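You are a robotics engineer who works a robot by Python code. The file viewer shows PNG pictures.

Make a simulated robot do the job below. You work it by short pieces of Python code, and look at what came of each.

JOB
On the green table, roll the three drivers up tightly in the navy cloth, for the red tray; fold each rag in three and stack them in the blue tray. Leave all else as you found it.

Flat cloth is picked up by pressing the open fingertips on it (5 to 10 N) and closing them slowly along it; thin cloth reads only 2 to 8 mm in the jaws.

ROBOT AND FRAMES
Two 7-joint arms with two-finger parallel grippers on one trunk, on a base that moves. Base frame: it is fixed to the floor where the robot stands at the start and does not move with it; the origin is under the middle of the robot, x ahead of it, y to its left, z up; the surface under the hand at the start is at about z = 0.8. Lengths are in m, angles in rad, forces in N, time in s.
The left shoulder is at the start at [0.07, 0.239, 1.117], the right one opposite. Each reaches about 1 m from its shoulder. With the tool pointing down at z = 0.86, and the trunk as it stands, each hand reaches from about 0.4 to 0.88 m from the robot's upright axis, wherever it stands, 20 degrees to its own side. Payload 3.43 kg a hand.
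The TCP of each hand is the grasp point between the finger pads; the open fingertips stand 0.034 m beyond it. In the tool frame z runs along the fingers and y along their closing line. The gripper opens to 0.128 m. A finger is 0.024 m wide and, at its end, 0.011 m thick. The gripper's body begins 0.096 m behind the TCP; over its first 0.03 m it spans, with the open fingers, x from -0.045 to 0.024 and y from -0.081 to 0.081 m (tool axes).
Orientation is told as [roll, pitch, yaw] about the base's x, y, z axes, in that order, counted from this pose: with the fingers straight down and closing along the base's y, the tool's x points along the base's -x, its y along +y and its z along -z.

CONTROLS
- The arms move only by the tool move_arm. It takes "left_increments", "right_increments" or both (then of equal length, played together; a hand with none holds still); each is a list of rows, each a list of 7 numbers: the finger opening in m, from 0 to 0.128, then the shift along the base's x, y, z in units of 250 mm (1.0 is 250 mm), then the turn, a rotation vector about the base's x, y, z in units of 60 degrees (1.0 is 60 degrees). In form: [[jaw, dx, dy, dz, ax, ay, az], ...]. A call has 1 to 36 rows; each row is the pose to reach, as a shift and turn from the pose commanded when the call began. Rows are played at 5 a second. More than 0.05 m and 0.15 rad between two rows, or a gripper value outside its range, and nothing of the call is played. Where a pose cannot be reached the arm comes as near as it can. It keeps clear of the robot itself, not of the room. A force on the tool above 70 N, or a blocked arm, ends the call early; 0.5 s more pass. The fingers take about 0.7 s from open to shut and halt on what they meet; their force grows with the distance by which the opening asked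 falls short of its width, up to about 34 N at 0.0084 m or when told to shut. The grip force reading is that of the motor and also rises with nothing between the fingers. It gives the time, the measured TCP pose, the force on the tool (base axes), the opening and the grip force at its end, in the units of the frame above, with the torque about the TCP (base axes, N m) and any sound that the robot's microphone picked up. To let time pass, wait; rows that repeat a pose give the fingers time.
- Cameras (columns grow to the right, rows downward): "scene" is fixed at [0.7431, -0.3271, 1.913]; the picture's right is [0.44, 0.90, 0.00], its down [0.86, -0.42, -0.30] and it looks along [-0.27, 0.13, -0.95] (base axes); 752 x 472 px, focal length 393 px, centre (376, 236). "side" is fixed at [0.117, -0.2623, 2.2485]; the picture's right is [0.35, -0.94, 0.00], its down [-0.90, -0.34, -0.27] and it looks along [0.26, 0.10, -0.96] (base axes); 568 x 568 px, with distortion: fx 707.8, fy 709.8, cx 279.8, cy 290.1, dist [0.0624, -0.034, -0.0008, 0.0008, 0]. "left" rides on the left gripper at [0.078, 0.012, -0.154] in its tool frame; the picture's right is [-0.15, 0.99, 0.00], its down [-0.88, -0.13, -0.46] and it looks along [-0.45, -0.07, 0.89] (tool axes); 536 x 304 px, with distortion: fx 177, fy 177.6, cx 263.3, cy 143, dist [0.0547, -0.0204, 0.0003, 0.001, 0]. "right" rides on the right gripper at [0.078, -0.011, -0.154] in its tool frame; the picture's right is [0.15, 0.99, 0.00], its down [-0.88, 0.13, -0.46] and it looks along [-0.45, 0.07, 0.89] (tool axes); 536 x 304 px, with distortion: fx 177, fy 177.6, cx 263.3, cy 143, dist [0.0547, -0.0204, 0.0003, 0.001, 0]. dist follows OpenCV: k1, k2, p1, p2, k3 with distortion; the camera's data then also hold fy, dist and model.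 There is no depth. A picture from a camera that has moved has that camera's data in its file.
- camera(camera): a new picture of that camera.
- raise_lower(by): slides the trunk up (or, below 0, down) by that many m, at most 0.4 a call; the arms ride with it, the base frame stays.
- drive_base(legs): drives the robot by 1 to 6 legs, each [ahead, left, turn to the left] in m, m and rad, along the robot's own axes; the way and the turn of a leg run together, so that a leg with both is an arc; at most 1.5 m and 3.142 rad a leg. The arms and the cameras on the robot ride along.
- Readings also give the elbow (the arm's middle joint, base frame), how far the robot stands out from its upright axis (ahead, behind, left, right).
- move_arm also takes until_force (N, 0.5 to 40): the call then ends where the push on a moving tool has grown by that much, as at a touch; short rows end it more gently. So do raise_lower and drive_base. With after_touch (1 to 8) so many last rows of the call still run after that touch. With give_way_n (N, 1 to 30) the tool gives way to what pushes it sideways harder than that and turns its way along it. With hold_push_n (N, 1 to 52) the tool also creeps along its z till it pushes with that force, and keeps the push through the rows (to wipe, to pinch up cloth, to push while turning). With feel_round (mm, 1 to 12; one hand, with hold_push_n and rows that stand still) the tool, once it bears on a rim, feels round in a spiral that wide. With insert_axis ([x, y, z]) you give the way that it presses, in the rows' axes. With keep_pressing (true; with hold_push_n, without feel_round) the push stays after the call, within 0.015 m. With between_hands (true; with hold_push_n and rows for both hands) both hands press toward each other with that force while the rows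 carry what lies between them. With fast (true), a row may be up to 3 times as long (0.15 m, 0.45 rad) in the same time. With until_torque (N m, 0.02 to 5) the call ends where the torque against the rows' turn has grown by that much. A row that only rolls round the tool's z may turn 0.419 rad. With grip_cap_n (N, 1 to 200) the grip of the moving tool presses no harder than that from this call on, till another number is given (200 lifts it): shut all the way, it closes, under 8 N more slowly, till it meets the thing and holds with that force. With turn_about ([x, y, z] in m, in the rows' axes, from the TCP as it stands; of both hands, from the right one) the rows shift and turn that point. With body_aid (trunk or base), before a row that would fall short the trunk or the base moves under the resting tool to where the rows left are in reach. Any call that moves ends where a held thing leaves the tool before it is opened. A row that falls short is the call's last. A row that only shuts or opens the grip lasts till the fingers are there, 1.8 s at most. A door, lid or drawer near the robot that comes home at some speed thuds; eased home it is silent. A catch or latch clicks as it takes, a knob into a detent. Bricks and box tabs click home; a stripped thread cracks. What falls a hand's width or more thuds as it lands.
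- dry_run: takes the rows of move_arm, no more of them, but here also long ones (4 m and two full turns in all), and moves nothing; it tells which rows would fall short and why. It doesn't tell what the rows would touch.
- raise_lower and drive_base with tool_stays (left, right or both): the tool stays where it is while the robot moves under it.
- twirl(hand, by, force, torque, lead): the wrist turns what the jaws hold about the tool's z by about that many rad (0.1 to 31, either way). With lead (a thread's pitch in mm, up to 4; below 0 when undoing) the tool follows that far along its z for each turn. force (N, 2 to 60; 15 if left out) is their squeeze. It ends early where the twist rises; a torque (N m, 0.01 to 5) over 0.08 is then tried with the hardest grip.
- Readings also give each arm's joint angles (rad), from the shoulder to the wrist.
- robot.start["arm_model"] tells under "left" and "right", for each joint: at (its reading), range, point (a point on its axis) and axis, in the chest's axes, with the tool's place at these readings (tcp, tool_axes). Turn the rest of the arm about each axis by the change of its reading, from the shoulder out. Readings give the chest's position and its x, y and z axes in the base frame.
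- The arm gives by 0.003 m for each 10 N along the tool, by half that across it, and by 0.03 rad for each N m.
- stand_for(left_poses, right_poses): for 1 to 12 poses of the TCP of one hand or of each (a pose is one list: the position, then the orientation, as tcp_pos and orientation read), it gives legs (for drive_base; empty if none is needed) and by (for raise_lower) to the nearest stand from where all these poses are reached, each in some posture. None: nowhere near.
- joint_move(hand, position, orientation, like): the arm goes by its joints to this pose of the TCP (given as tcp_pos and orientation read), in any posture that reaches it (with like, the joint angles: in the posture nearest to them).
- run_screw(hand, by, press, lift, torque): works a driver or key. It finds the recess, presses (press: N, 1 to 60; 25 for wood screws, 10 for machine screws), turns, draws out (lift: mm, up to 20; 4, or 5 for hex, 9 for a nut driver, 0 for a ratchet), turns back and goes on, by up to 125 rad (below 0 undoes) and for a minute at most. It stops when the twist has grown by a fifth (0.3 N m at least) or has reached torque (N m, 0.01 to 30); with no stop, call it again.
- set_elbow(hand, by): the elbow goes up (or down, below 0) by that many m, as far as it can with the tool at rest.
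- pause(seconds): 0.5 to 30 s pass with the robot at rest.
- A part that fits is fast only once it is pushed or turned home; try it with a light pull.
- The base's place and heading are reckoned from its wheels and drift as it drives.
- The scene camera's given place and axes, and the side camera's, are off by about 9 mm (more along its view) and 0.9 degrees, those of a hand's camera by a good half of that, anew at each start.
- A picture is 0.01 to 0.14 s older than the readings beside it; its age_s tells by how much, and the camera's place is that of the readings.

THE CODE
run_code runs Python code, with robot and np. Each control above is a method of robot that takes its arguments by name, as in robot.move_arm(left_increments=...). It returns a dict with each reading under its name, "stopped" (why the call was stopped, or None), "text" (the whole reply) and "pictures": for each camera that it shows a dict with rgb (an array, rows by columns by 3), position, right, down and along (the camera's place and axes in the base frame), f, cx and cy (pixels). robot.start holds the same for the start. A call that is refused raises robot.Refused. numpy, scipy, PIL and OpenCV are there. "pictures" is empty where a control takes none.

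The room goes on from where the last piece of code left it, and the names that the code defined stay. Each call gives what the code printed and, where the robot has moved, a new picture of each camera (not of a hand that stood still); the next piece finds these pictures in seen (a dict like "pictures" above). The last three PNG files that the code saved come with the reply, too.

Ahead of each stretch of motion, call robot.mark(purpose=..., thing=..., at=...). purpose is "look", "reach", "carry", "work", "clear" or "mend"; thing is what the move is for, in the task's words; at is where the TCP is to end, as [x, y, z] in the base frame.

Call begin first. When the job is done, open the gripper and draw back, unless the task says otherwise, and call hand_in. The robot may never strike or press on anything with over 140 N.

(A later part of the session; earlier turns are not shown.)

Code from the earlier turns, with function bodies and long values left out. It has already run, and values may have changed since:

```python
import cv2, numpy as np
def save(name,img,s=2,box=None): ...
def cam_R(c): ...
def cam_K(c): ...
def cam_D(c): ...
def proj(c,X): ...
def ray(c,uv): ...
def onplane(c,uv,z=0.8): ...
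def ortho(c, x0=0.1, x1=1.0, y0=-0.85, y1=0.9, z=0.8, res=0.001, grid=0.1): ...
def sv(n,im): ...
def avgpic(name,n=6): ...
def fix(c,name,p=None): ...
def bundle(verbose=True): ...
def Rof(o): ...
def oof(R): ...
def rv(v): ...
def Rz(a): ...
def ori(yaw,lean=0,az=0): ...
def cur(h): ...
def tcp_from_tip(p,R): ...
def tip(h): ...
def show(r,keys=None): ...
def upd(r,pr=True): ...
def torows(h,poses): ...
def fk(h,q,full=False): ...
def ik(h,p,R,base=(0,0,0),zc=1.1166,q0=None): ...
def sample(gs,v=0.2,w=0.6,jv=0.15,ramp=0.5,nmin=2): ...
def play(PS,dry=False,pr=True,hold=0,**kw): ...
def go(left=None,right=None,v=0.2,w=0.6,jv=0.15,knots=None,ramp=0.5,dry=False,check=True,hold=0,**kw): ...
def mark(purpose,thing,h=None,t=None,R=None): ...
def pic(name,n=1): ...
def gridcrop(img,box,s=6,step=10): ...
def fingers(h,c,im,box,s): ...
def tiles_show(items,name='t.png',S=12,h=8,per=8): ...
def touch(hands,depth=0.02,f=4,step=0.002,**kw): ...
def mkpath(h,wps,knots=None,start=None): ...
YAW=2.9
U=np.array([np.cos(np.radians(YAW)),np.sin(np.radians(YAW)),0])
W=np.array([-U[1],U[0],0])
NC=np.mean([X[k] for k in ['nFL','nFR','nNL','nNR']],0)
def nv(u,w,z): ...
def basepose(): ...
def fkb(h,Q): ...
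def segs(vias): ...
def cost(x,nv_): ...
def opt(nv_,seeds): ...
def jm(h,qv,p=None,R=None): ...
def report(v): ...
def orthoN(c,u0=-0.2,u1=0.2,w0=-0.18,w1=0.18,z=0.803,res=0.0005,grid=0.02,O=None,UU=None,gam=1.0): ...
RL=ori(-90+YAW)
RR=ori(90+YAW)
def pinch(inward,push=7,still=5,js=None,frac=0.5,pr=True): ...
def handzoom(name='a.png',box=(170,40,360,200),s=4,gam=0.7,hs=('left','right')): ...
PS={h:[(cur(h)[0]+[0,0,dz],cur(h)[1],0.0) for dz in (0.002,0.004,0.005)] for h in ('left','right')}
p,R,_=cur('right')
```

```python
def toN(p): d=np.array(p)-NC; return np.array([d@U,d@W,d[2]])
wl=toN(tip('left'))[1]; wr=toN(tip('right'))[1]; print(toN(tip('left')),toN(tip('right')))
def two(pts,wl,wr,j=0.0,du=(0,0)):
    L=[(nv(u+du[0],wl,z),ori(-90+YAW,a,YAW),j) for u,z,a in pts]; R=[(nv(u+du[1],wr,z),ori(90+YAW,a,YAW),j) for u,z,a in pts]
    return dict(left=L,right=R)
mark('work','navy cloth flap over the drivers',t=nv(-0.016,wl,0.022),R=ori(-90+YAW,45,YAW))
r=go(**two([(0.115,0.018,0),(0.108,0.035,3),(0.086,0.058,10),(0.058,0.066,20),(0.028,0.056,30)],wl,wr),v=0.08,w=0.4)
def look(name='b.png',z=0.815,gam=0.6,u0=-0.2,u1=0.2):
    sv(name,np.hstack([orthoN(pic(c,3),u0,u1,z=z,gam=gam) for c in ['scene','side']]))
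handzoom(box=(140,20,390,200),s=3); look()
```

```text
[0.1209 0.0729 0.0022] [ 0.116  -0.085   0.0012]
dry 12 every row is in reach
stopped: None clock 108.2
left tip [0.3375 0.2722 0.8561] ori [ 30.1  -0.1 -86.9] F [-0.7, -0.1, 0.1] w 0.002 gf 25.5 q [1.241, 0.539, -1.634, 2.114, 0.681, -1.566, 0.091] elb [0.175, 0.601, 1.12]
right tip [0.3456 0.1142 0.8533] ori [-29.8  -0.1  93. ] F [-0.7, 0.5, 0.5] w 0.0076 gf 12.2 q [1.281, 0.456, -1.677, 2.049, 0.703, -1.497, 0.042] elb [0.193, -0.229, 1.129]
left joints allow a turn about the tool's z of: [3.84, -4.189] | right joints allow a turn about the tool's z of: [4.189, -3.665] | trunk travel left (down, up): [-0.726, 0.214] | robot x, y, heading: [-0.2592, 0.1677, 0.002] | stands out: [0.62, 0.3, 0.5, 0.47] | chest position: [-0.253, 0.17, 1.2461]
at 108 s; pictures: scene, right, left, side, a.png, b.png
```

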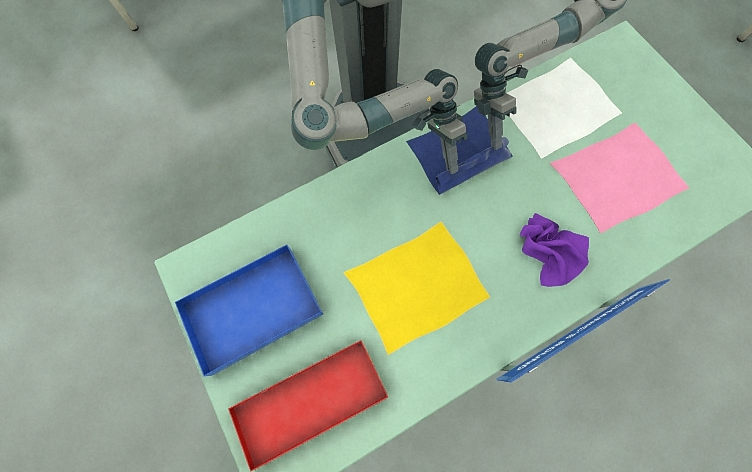

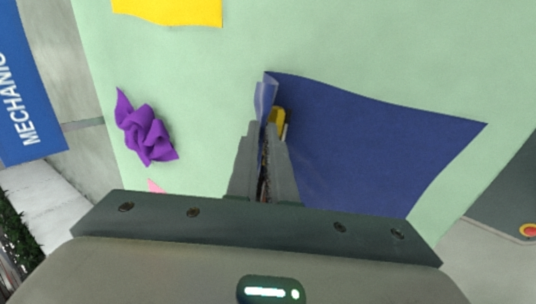

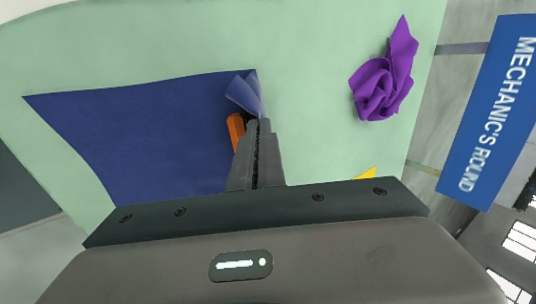

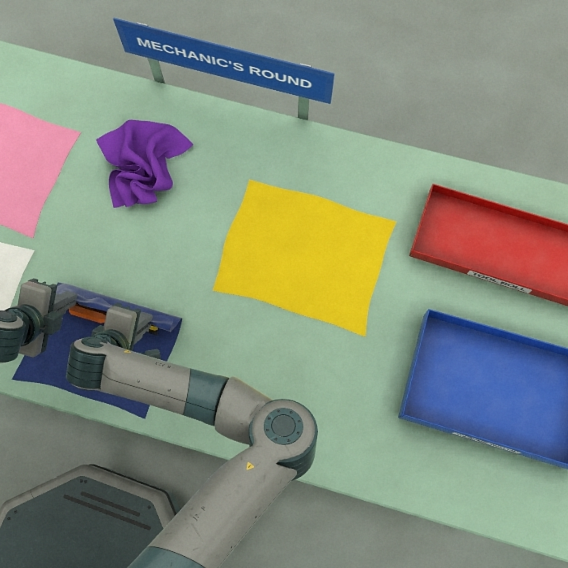

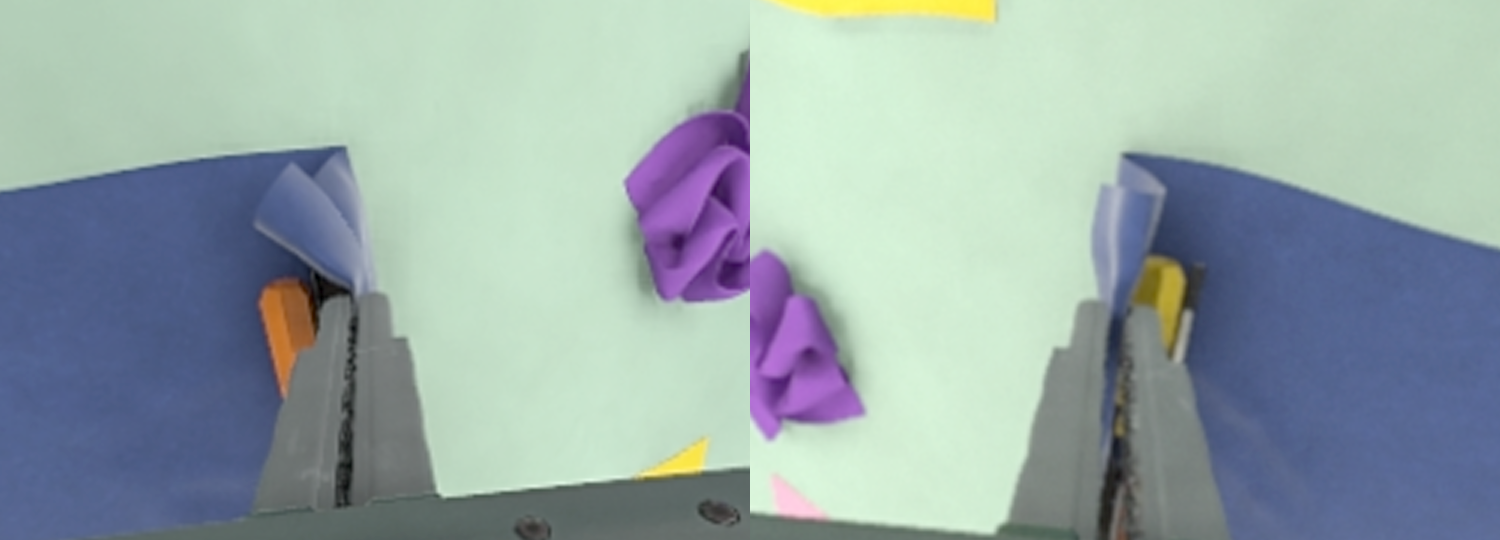

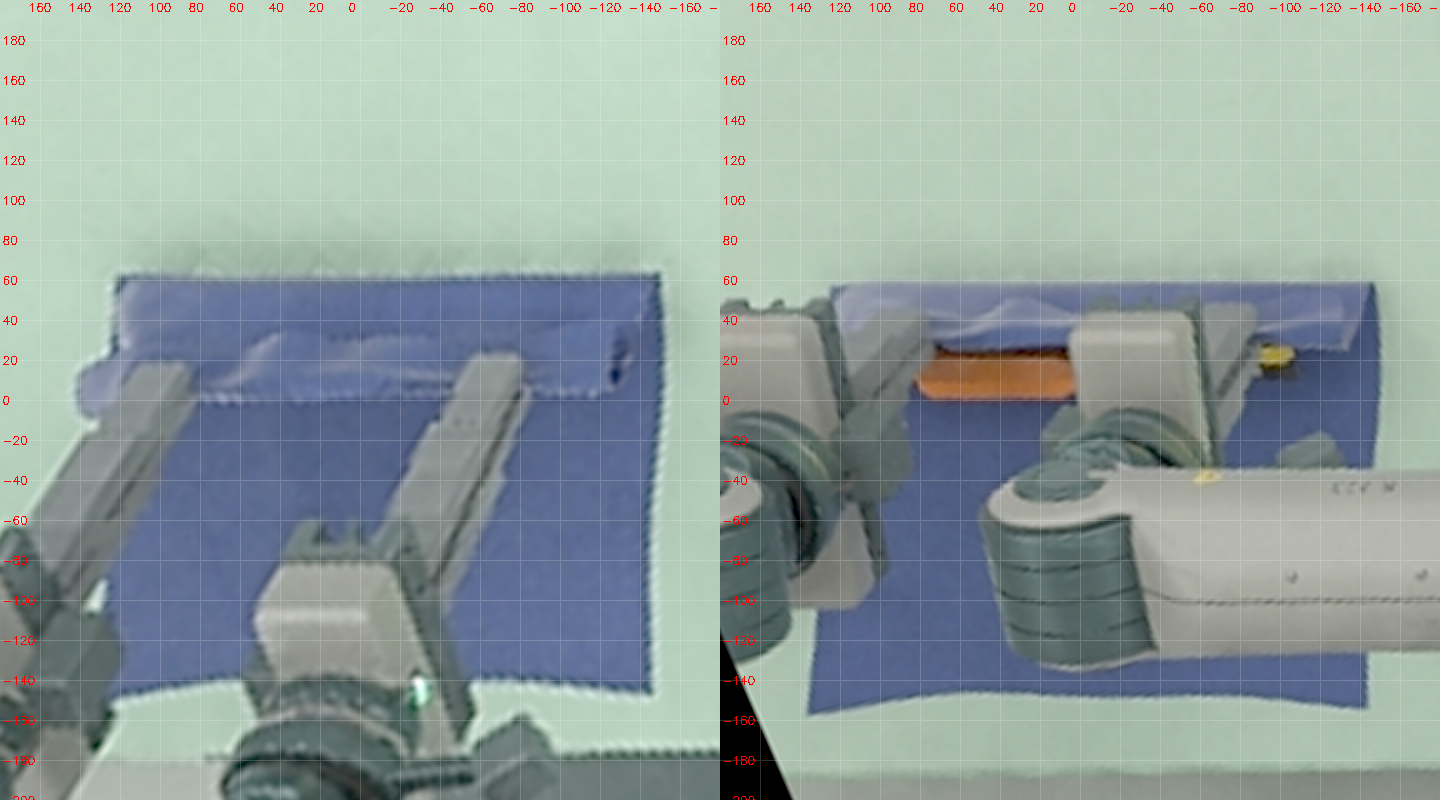

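```python
r=go(**two([(0.002,0.044,38),(-0.022,0.021,45)],wl,wr),v=0.05,w=0.3)
handzoom(box=(140,20,390,200),s=3); look()
```

```text
dry 10 every row is in reach
stopped: None clock 110.9
left tip [0.2881 0.2699 0.8213] ori [ 45.   -0.1 -87.1] F [-1.3, 0.5, 0.7] w 0.002 gf 25.5 q [1.086, 0.51, -1.81, 2.258, 0.185, -1.731, 0.272] elb [0.153, 0.59, 1.058]
right tip [0.2957 0.1121 0.821 ] ori [-44.9   0.1  92.9] F [-0.5, 1.0, 0.8] w 0.0076 gf 12.2 q [1.127, 0.442, -1.841, 2.211, 0.208, -1.665, 0.239] elb [0.17, -0.224, 1.067]
left joints allow a turn about the tool's z of: [4.014, -4.189] | right joints allow a turn about the tool's z of: [4.189, -4.014] | trunk travel left (down, up): [-0.726, 0.214] | robot x, y, heading: [-0.2592, 0.1677, 0.002] | stands out: [0.56, 0.3, 0.49, 0.47] | chest position: [-0.2536, 0.1699, 1.2462]
at 111 s; pictures: scene, right, left, side, a.png, b.png
```

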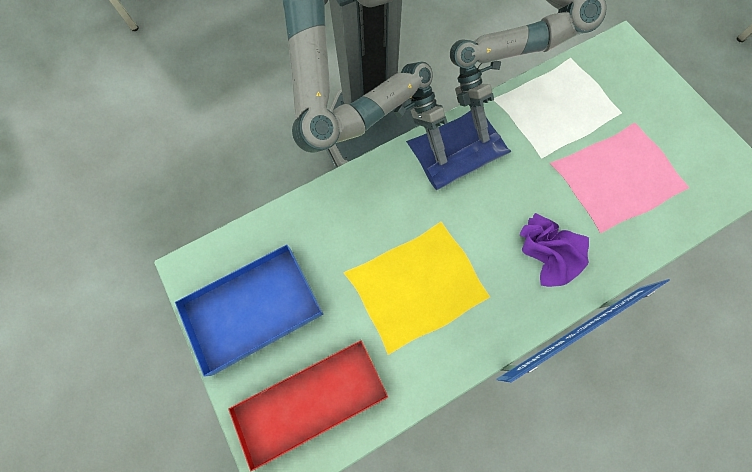

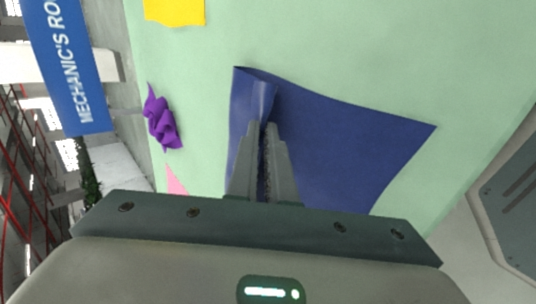

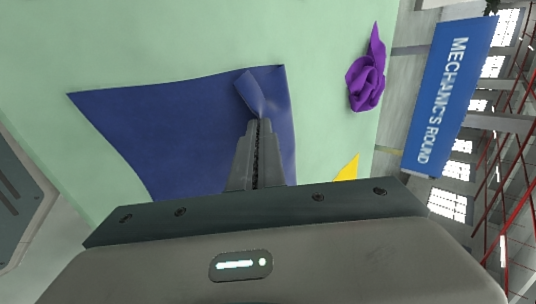

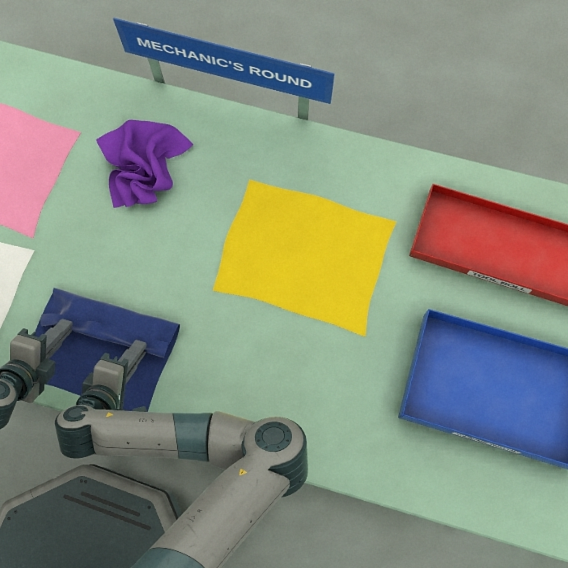

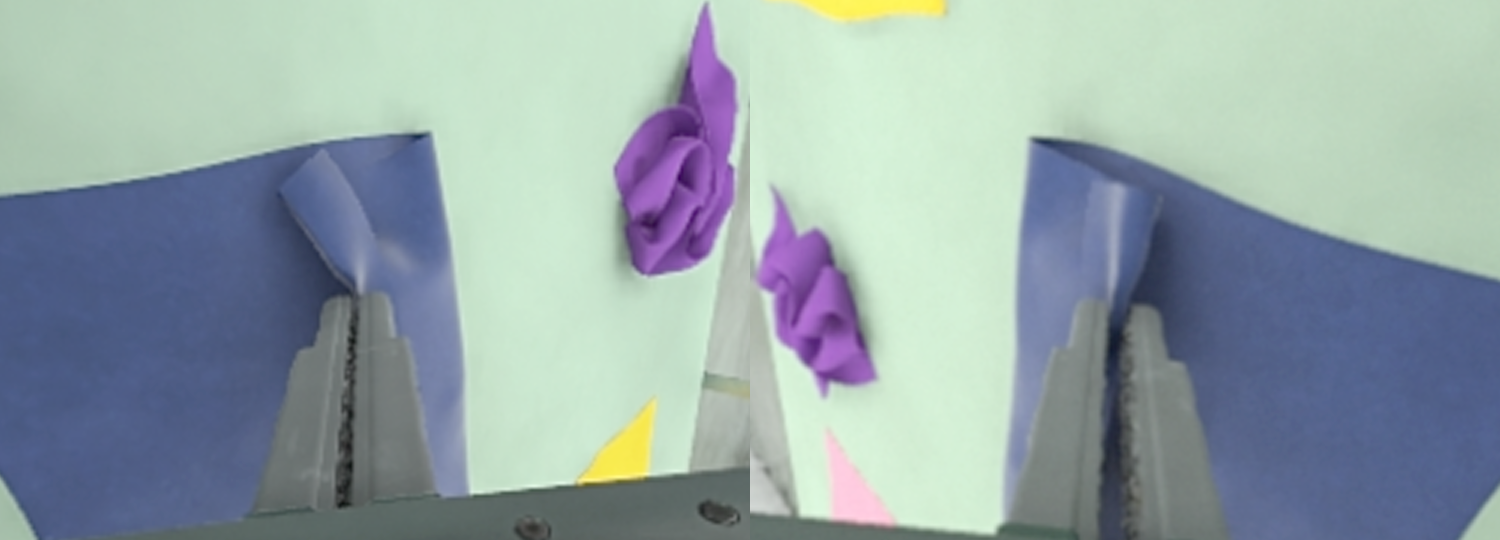

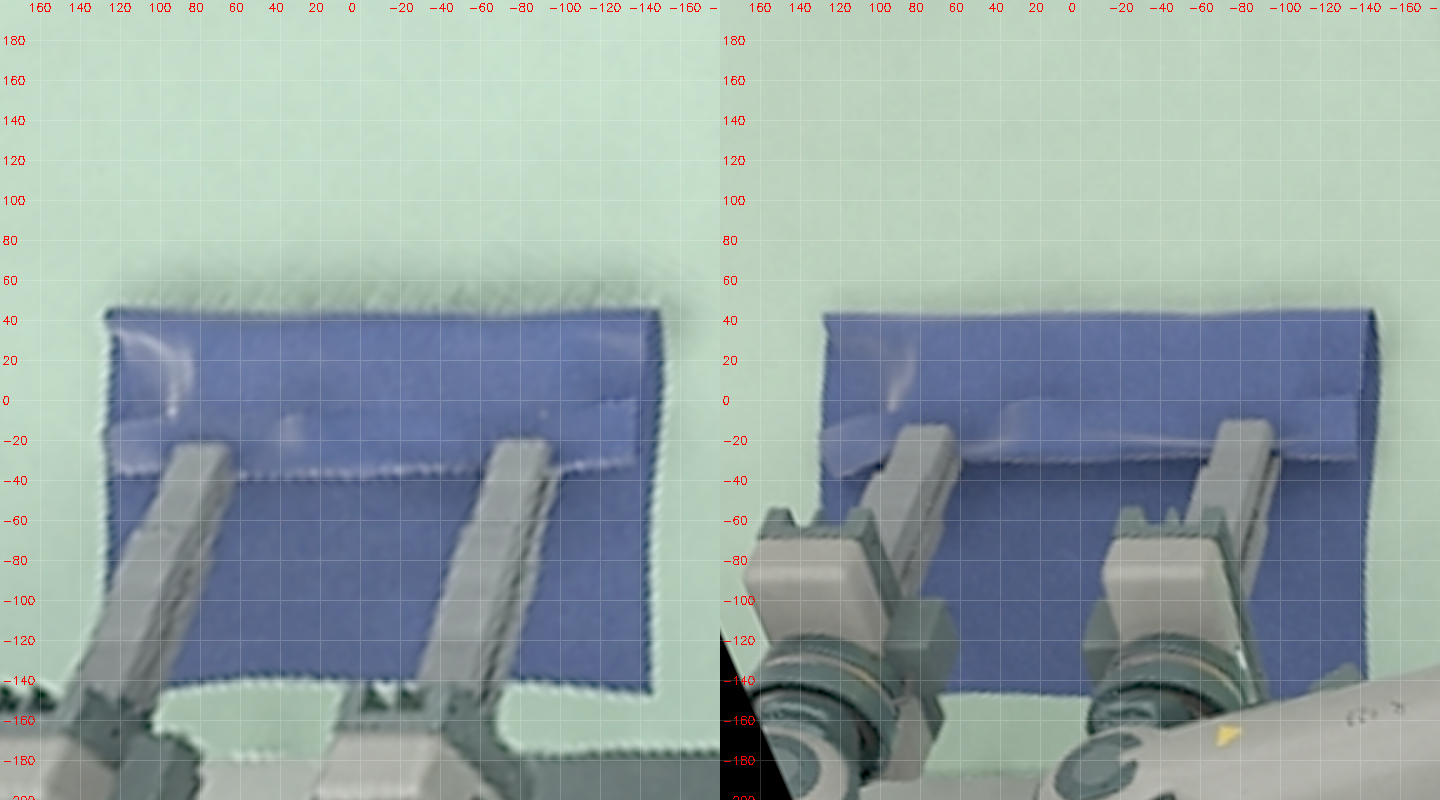

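```python
r=go(**two([(-0.024,0.014,45)],wl,wr),v=0.03,pr=False)
print(r['left_ft_force'],r['right_ft_force'])
mark('clear','navy cloth flap',t=nv(-0.11,wl,0.05))
a=two([(-0.026,0.020,45)],wl,wr,j=0.02); r=play({h:[(tcp_from_tip(a[h][0][0],a[h][0][1]),a[h][0][1],0.02)]*2 for h in a},pr=False)
b1=two([(-0.055,0.04,42)],wl,wr,j=0.022); b2=two([(-0.10,0.05,12)],wl,wr,j=0.034)
r=go(left=b1['left']+b2['left'],right=b1['right']+b2['right'],v=0.1,w=0.5)
handzoom(box=(140,20,390,200),s=3); look()
```

```text
dry 3 every row is in reach
[-1.4, 0.8, 0.8] [-1.0, 1.0, 0.4]
dry 10 every row is in reach
stopped: None clock 114.9
left tip [0.2102 0.2661 0.8501] ori [ 12.   -0.2 -87.4] F [-0.8, 0.1, -0.1] w 0.0328 gf 0.0 q [1.161, 0.539, -1.52, 2.274, 0.984, -1.703, 0.155] elb [0.165, 0.601, 1.094]
right tip [0.2182 0.1081 0.8504] ori [-12.3  -0.2  92.9] F [-0.3, 0.4, -0.3] w 0.0325 gf 0.0 q [1.22, 0.466, -1.581, 2.22, 1.0, -1.649, 0.11] elb [0.185, -0.233, 1.109]
left joints allow a turn about the tool's z of: [3.665, -2.967] | right joints allow a turn about the tool's z of: [3.142, -3.665] | trunk travel left (down, up): [-0.726, 0.214] | robot x, y, heading: [-0.2592, 0.1677, 0.002] | stands out: [0.52, 0.3, 0.5, 0.47] | chest position: [-0.2534, 0.1699, 1.2455]
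at 115 s; pictures: scene, right, left, side, a.png, b.png
```

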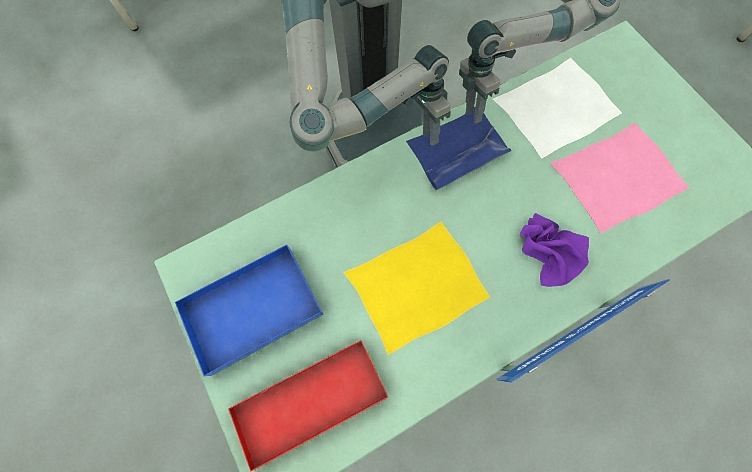

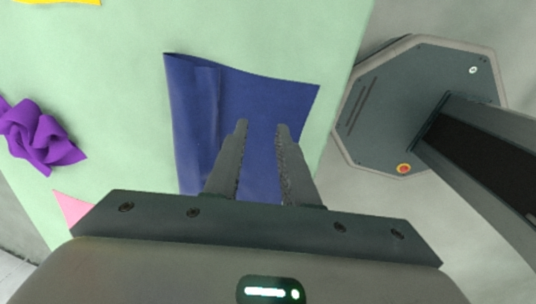

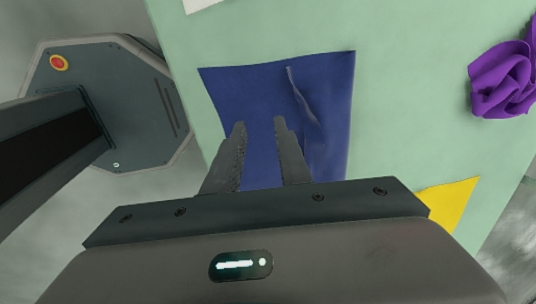

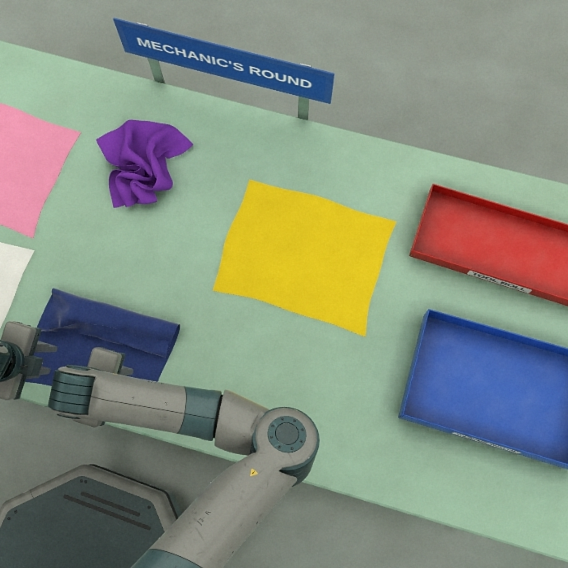

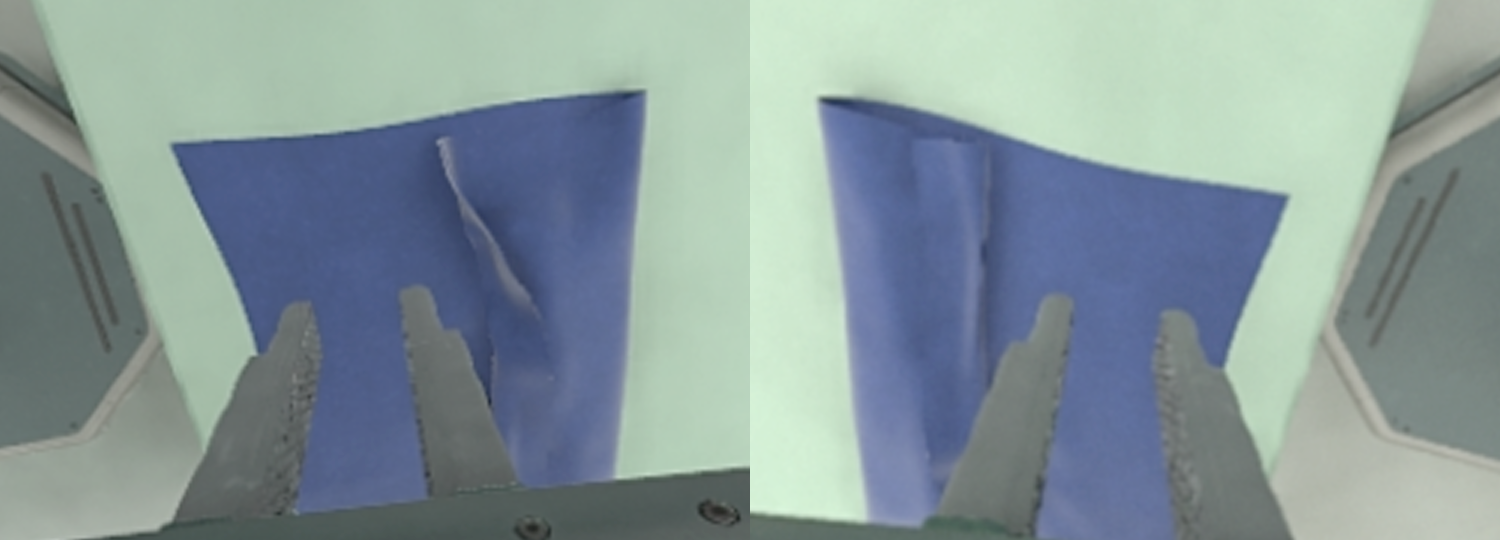

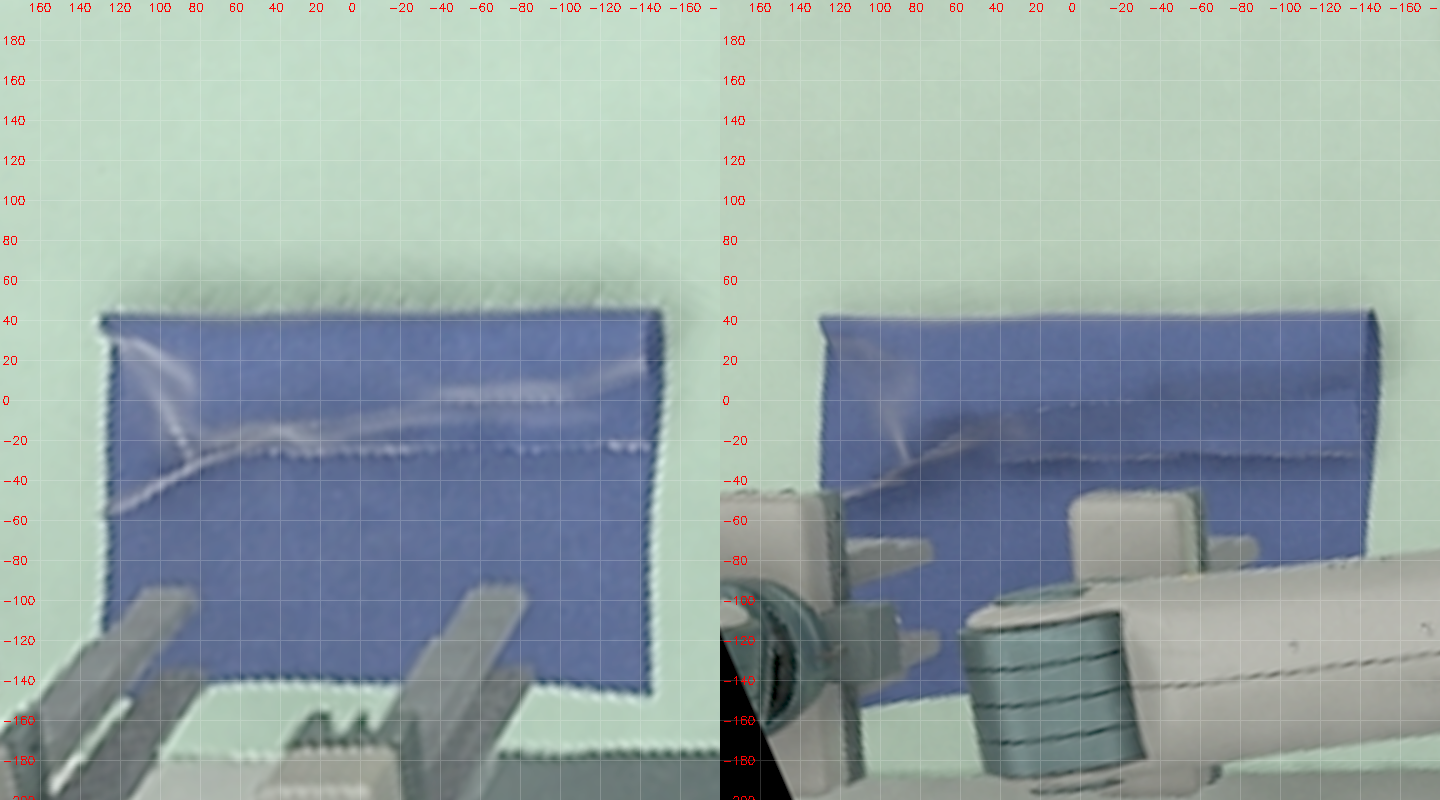

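```python
cl,cr=pic('left',4),pic('right',4)
sv('a.png',np.hstack([orthoN(c,-0.2,0.08,z=0.801,gam=0.6) for c in (cl,cr)]))
def enh(im,lo=None,hi=None):
    g=im.astype(np.float32).mean(2); m=(im[...,2].astype(int)-im[...,1]>12)
    lo,hi=np.percentile(g[m],[0.5,99.5]); return np.repeat(np.clip((g-lo)/(hi-lo)*255,0,255).astype(np.uint8)[...,None],3,2)
sv('b.png',np.hstack([enh(gridcrop(cl['rgb'],(190,35,370,195),5)),enh(gridcrop(cr['rgb'],(150,40,330,200),5))]))
```

```text
at 115 s; pictures: a.png, b.png
```

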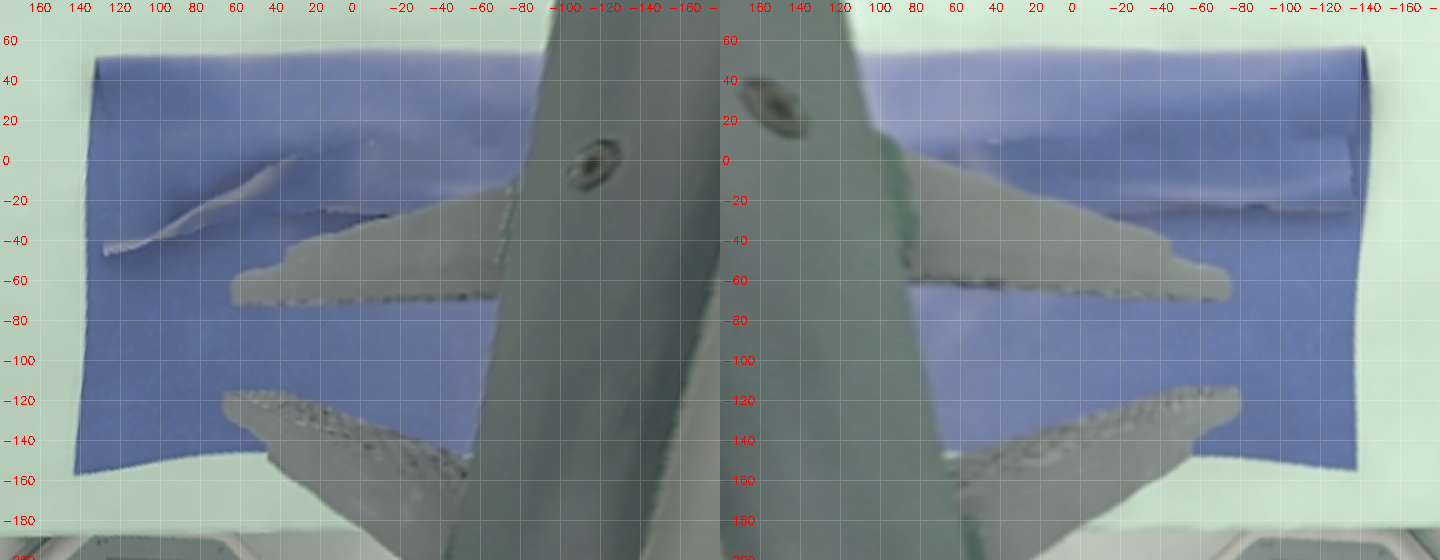

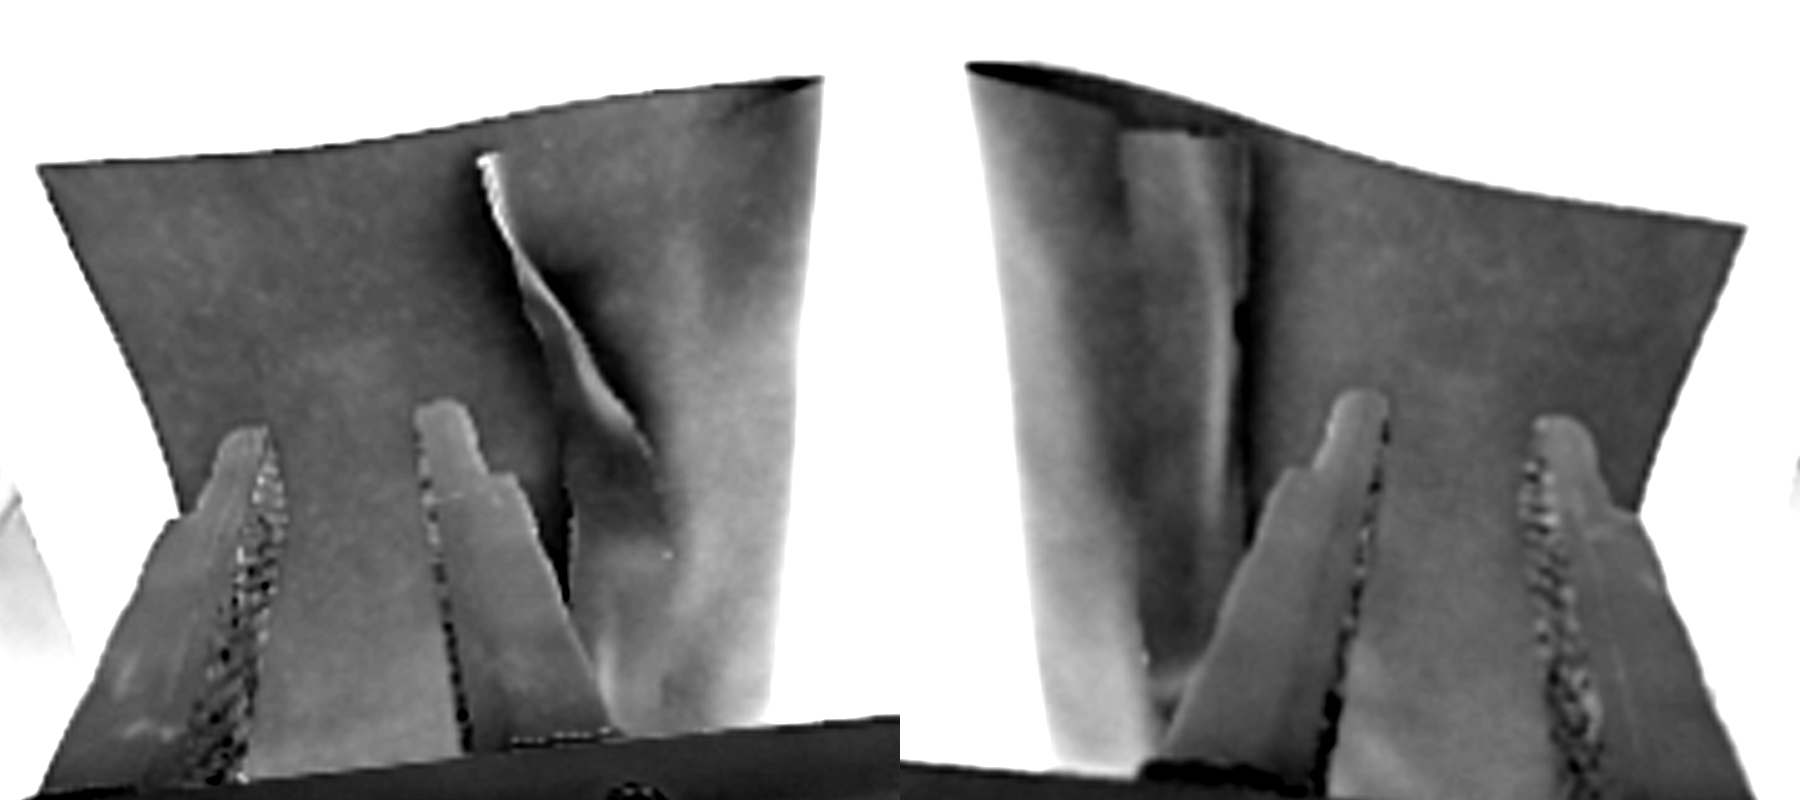

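```python
pl=nv(-0.1255,wl,0.0042); prr=nv(-0.1275,wr,0.0042)
mark('reach','navy cloth near edge',t=pl,R=RL)
r=go(left=[(pl+[0.002,0,0.014],RL,0.032),(pl,RL,0.032)],right=[(prr+[0.002,0,0.014],RR,0.032),(prr,RR,0.032)],v=0.07,w=0.35,pr=False)
print(toN(tip('left')),toN(tip('right')),r['left_width'],r['right_width'])
mark('work','navy cloth near edge',t=pl+U*0.014,R=RL)
r=pinch({'left':U,'right':U},js=[0.026,0.020,0.014,0.0],still=4)
handzoom()
```

```text
dry 8 every row is in reach
[-0.1255  0.0727  0.0041] [-0.1274 -0.085   0.0037] 0.0328 0.0325
stopped: None clock 119.0
left tip [0.1984 0.2642 0.801 ] ori [ -0.1   0.1 -87.2] F [-2.4, 0.1, 6.8] w 0.0073 gf 13.9 q [1.11, 0.534, -1.524, 2.094, 1.133, -1.606, 0.021] elb [0.157, 0.6, 1.075]
right tip [0.2051 0.1076 0.8011] ori [ 0.3  0.  93.1] F [-1.7, 0.2, 7.1] w 0.0073 gf 14.0 q [1.157, 0.457, -1.573, 2.037, 1.159, -1.574, -0.045] elb [0.177, -0.229, 1.0849]
left joints allow a turn about the tool's z of: [3.142, -3.142] | right joints allow a turn about the tool's z of: [3.316, -3.142] | trunk travel left (down, up): [-0.726, 0.214] | robot x, y, heading: [-0.2592, 0.1677, 0.002] | stands out: [0.53, 0.3, 0.5, 0.46] | chest position: [-0.2548, 0.1698, 1.2452]
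at 119 s; pictures: scene, right, left, side, a.png
```

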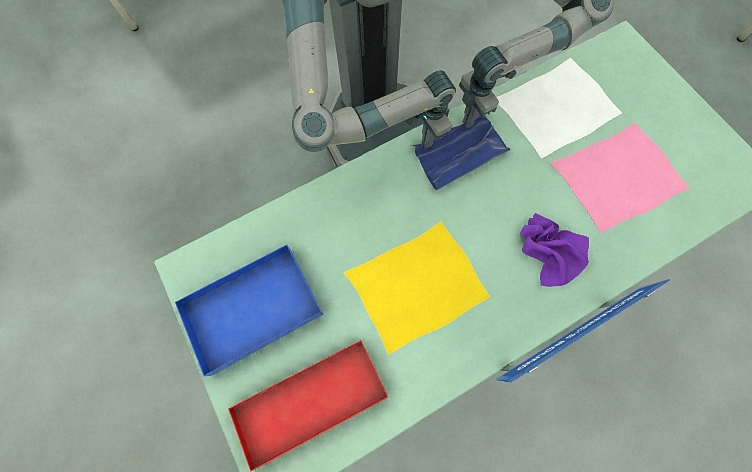

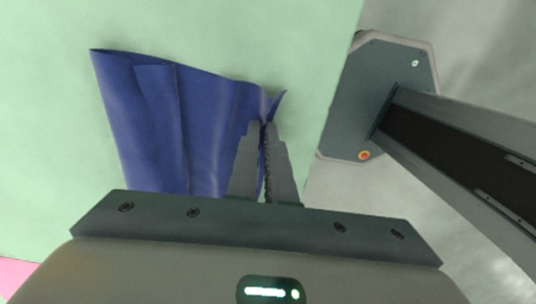

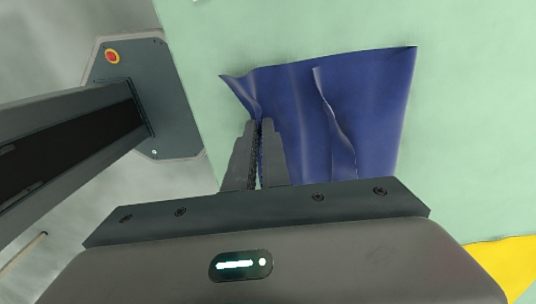

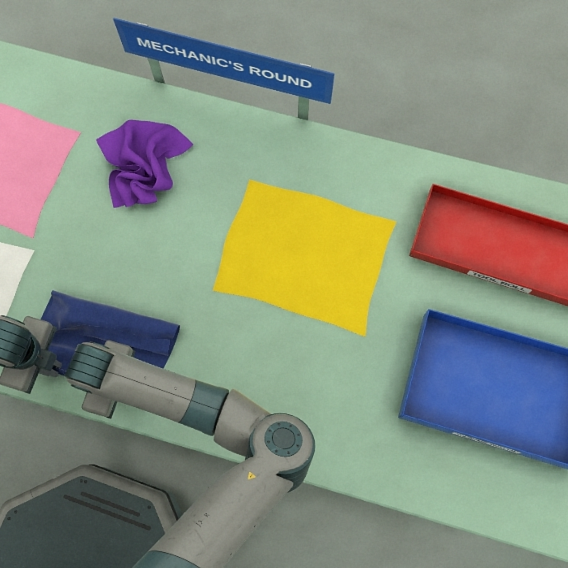

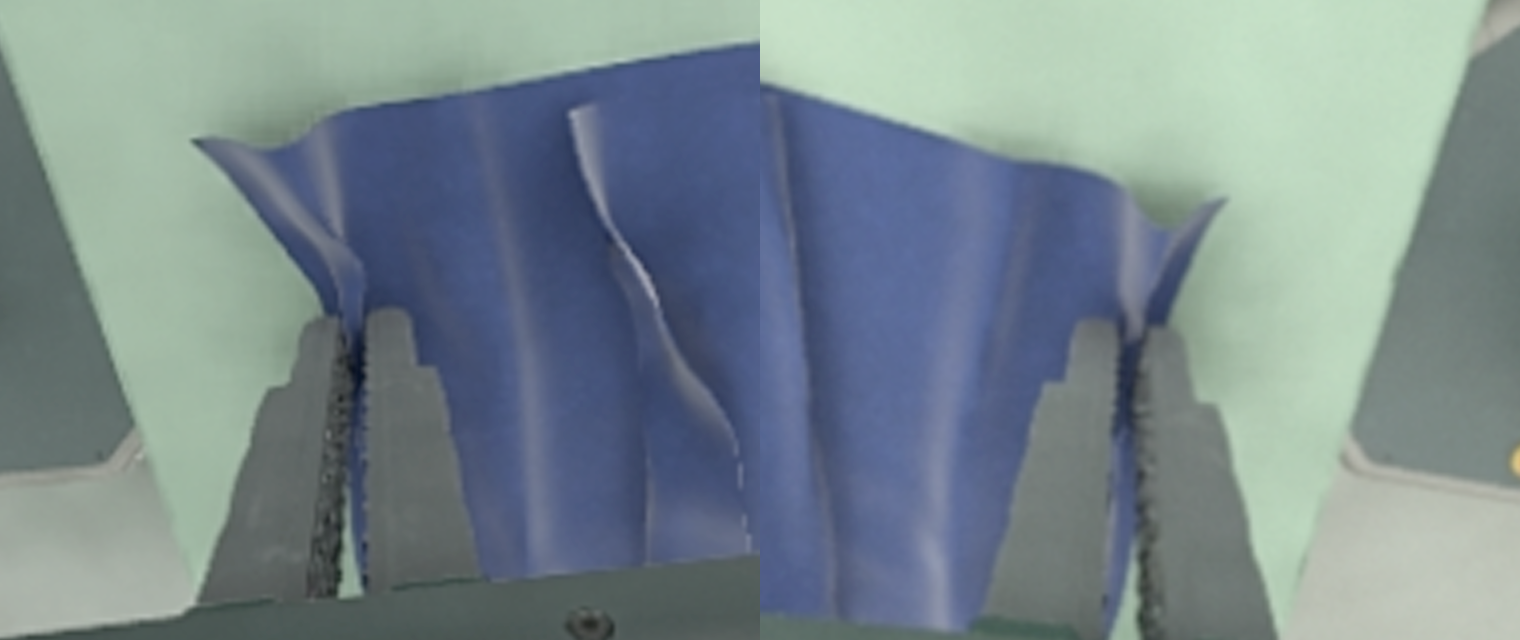

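```python
print(toN(tip('left')),toN(tip('right')))
mark('work','navy cloth round the drivers',t=nv(0.064,wl,0.01),R=ori(-90+YAW,-20,YAW))
r=go(**two([(-0.110,0.02,0),(-0.100,0.054,0),(-0.063,0.090,-3),(-0.0175,0.102,-6),(0.025,0.092,-10),(0.054,0.064,-14),(0.064,0.042,-17)],wl,wr),v=0.09,w=0.4)
handzoom(box=(140,20,390,200),s=3); look(u0=-0.14,u1=0.14)
```

```text
[-0.1117  0.0719  0.001 ] [-0.1129 -0.0848  0.0011]
dry 18 every row is in reach
stopped: None clock 123.1
left tip [0.3744 0.2745 0.8393] ori [-16.9   0.  -87.2] F [-0.9, -0.5, 0.6] w 0.0073 gf 13.9 q [1.255, 0.328, -1.393, 1.23, 1.497, -1.71, -0.63] elb [0.209, 0.517, 1.122]
right tip [0.3818 0.1163 0.8398] ori [16.9  0.  92.7] F [0.3, 0.4, 0.6] w 0.0073 gf 14.1 q [1.297, 0.204, -1.461, 1.115, 1.525, -1.689, -0.707] elb [0.223, -0.125, 1.134]
left joints allow a turn about the tool's z of: [2.269, -3.665] | right joints allow a turn about the tool's z of: [3.665, -2.269] | trunk travel left (down, up): [-0.726, 0.214] | robot x, y, heading: [-0.2592, 0.1677, 0.002] | stands out: [0.78, 0.3, 0.43, 0.37] | chest position: [-0.2518, 0.1701, 1.2458]
at 123 s; pictures: scene, right, left, side, a.png, b.png
```

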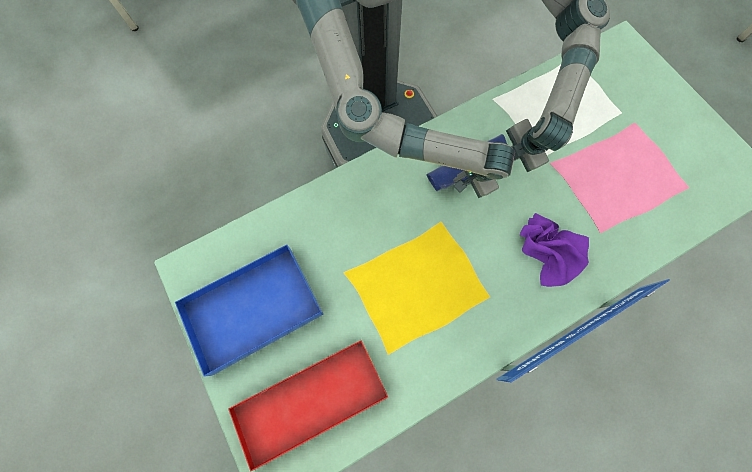

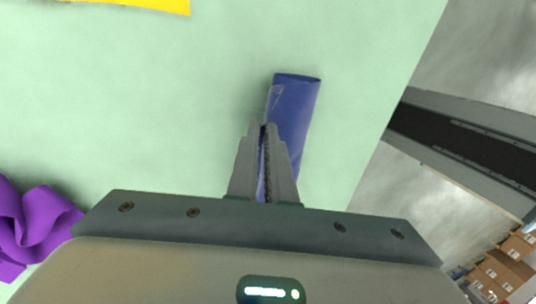

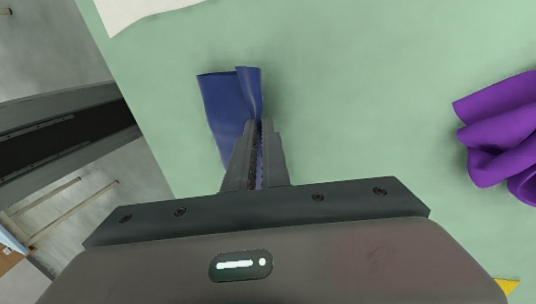

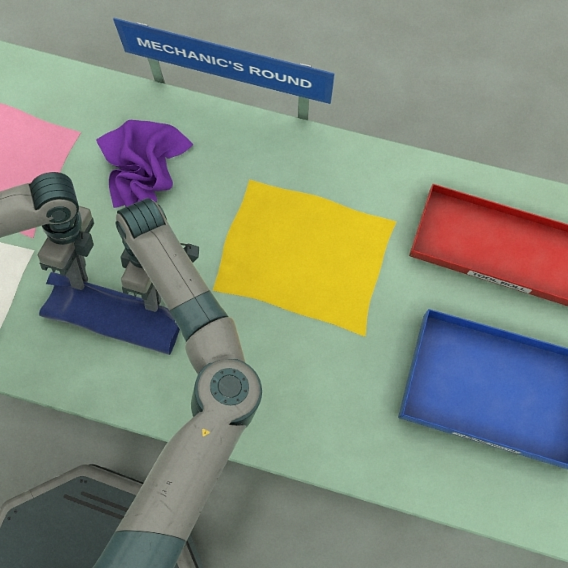

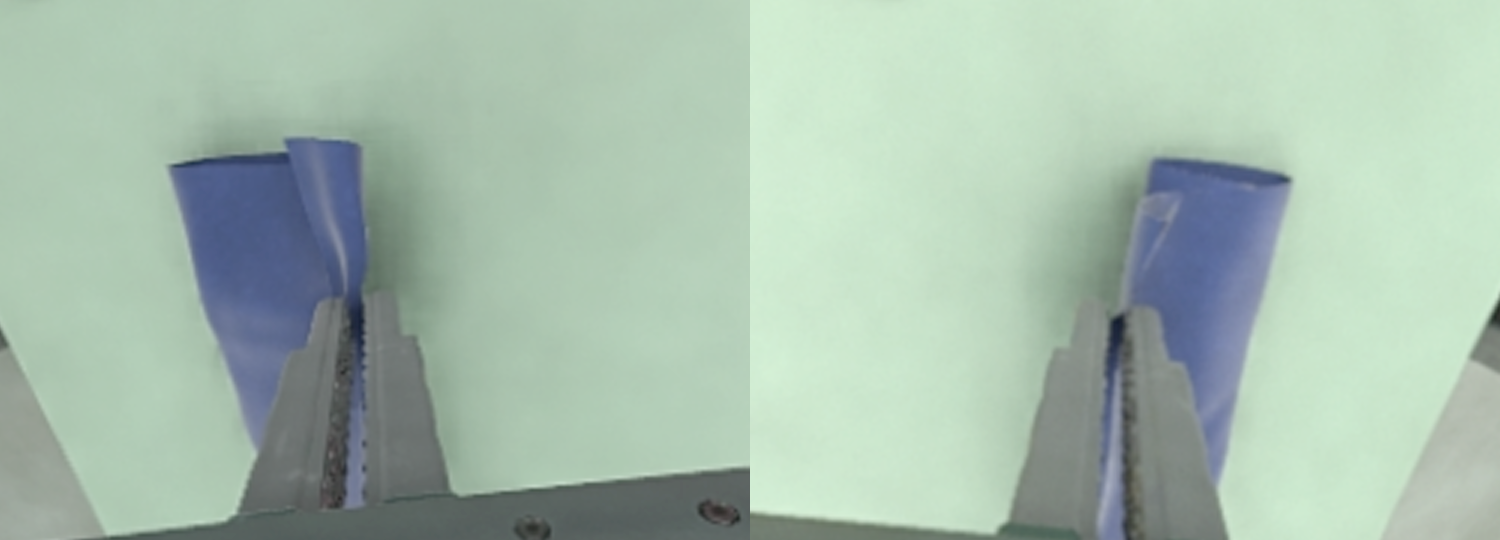

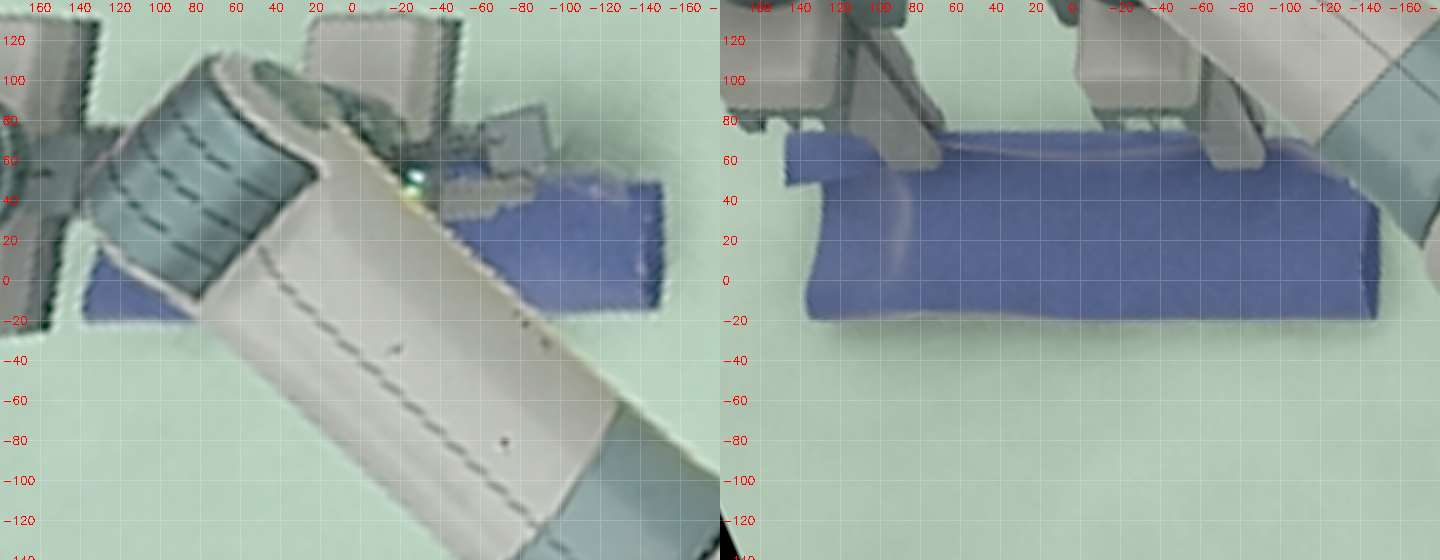

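```python
r=go(**two([(0.070,0.026,-9),(0.068,0.007,0)],wl,wr),v=0.04,w=0.25)
handzoom(box=(140,20,390,200),s=3); look(u0=-0.14,u1=0.14)
```

```text
dry 9 every row is in reach
stopped: None clock 125.5
left tip [0.3783 0.2738 0.8074] ori [  0.1   0.  -87. ] F [-0.7, -0.5, 0.6] w 0.0073 gf 13.7 q [1.211, 0.428, -1.456, 1.529, 1.239, -1.517, -0.426] elb [0.19, 0.557, 1.108]
right tip [0.3863 0.1164 0.8069] ori [ 0.2  0.  92.6] F [0.0, 0.5, 0.4] w 0.0073 gf 13.6 q [1.248, 0.316, -1.506, 1.435, 1.269, -1.492, -0.496] elb [0.208, -0.172, 1.116]
left joints allow a turn about the tool's z of: [2.618, -3.665] | right joints allow a turn about the tool's z of: [3.84, -2.443] | trunk travel left (down, up): [-0.726, 0.214] | robot x, y, heading: [-0.2592, 0.1677, 0.002] | stands out: [0.71, 0.3, 0.46, 0.41] | chest position: [-0.2523, 0.1701, 1.2468]
at 125 s; pictures: scene, right, left, side, a.png, b.png
```

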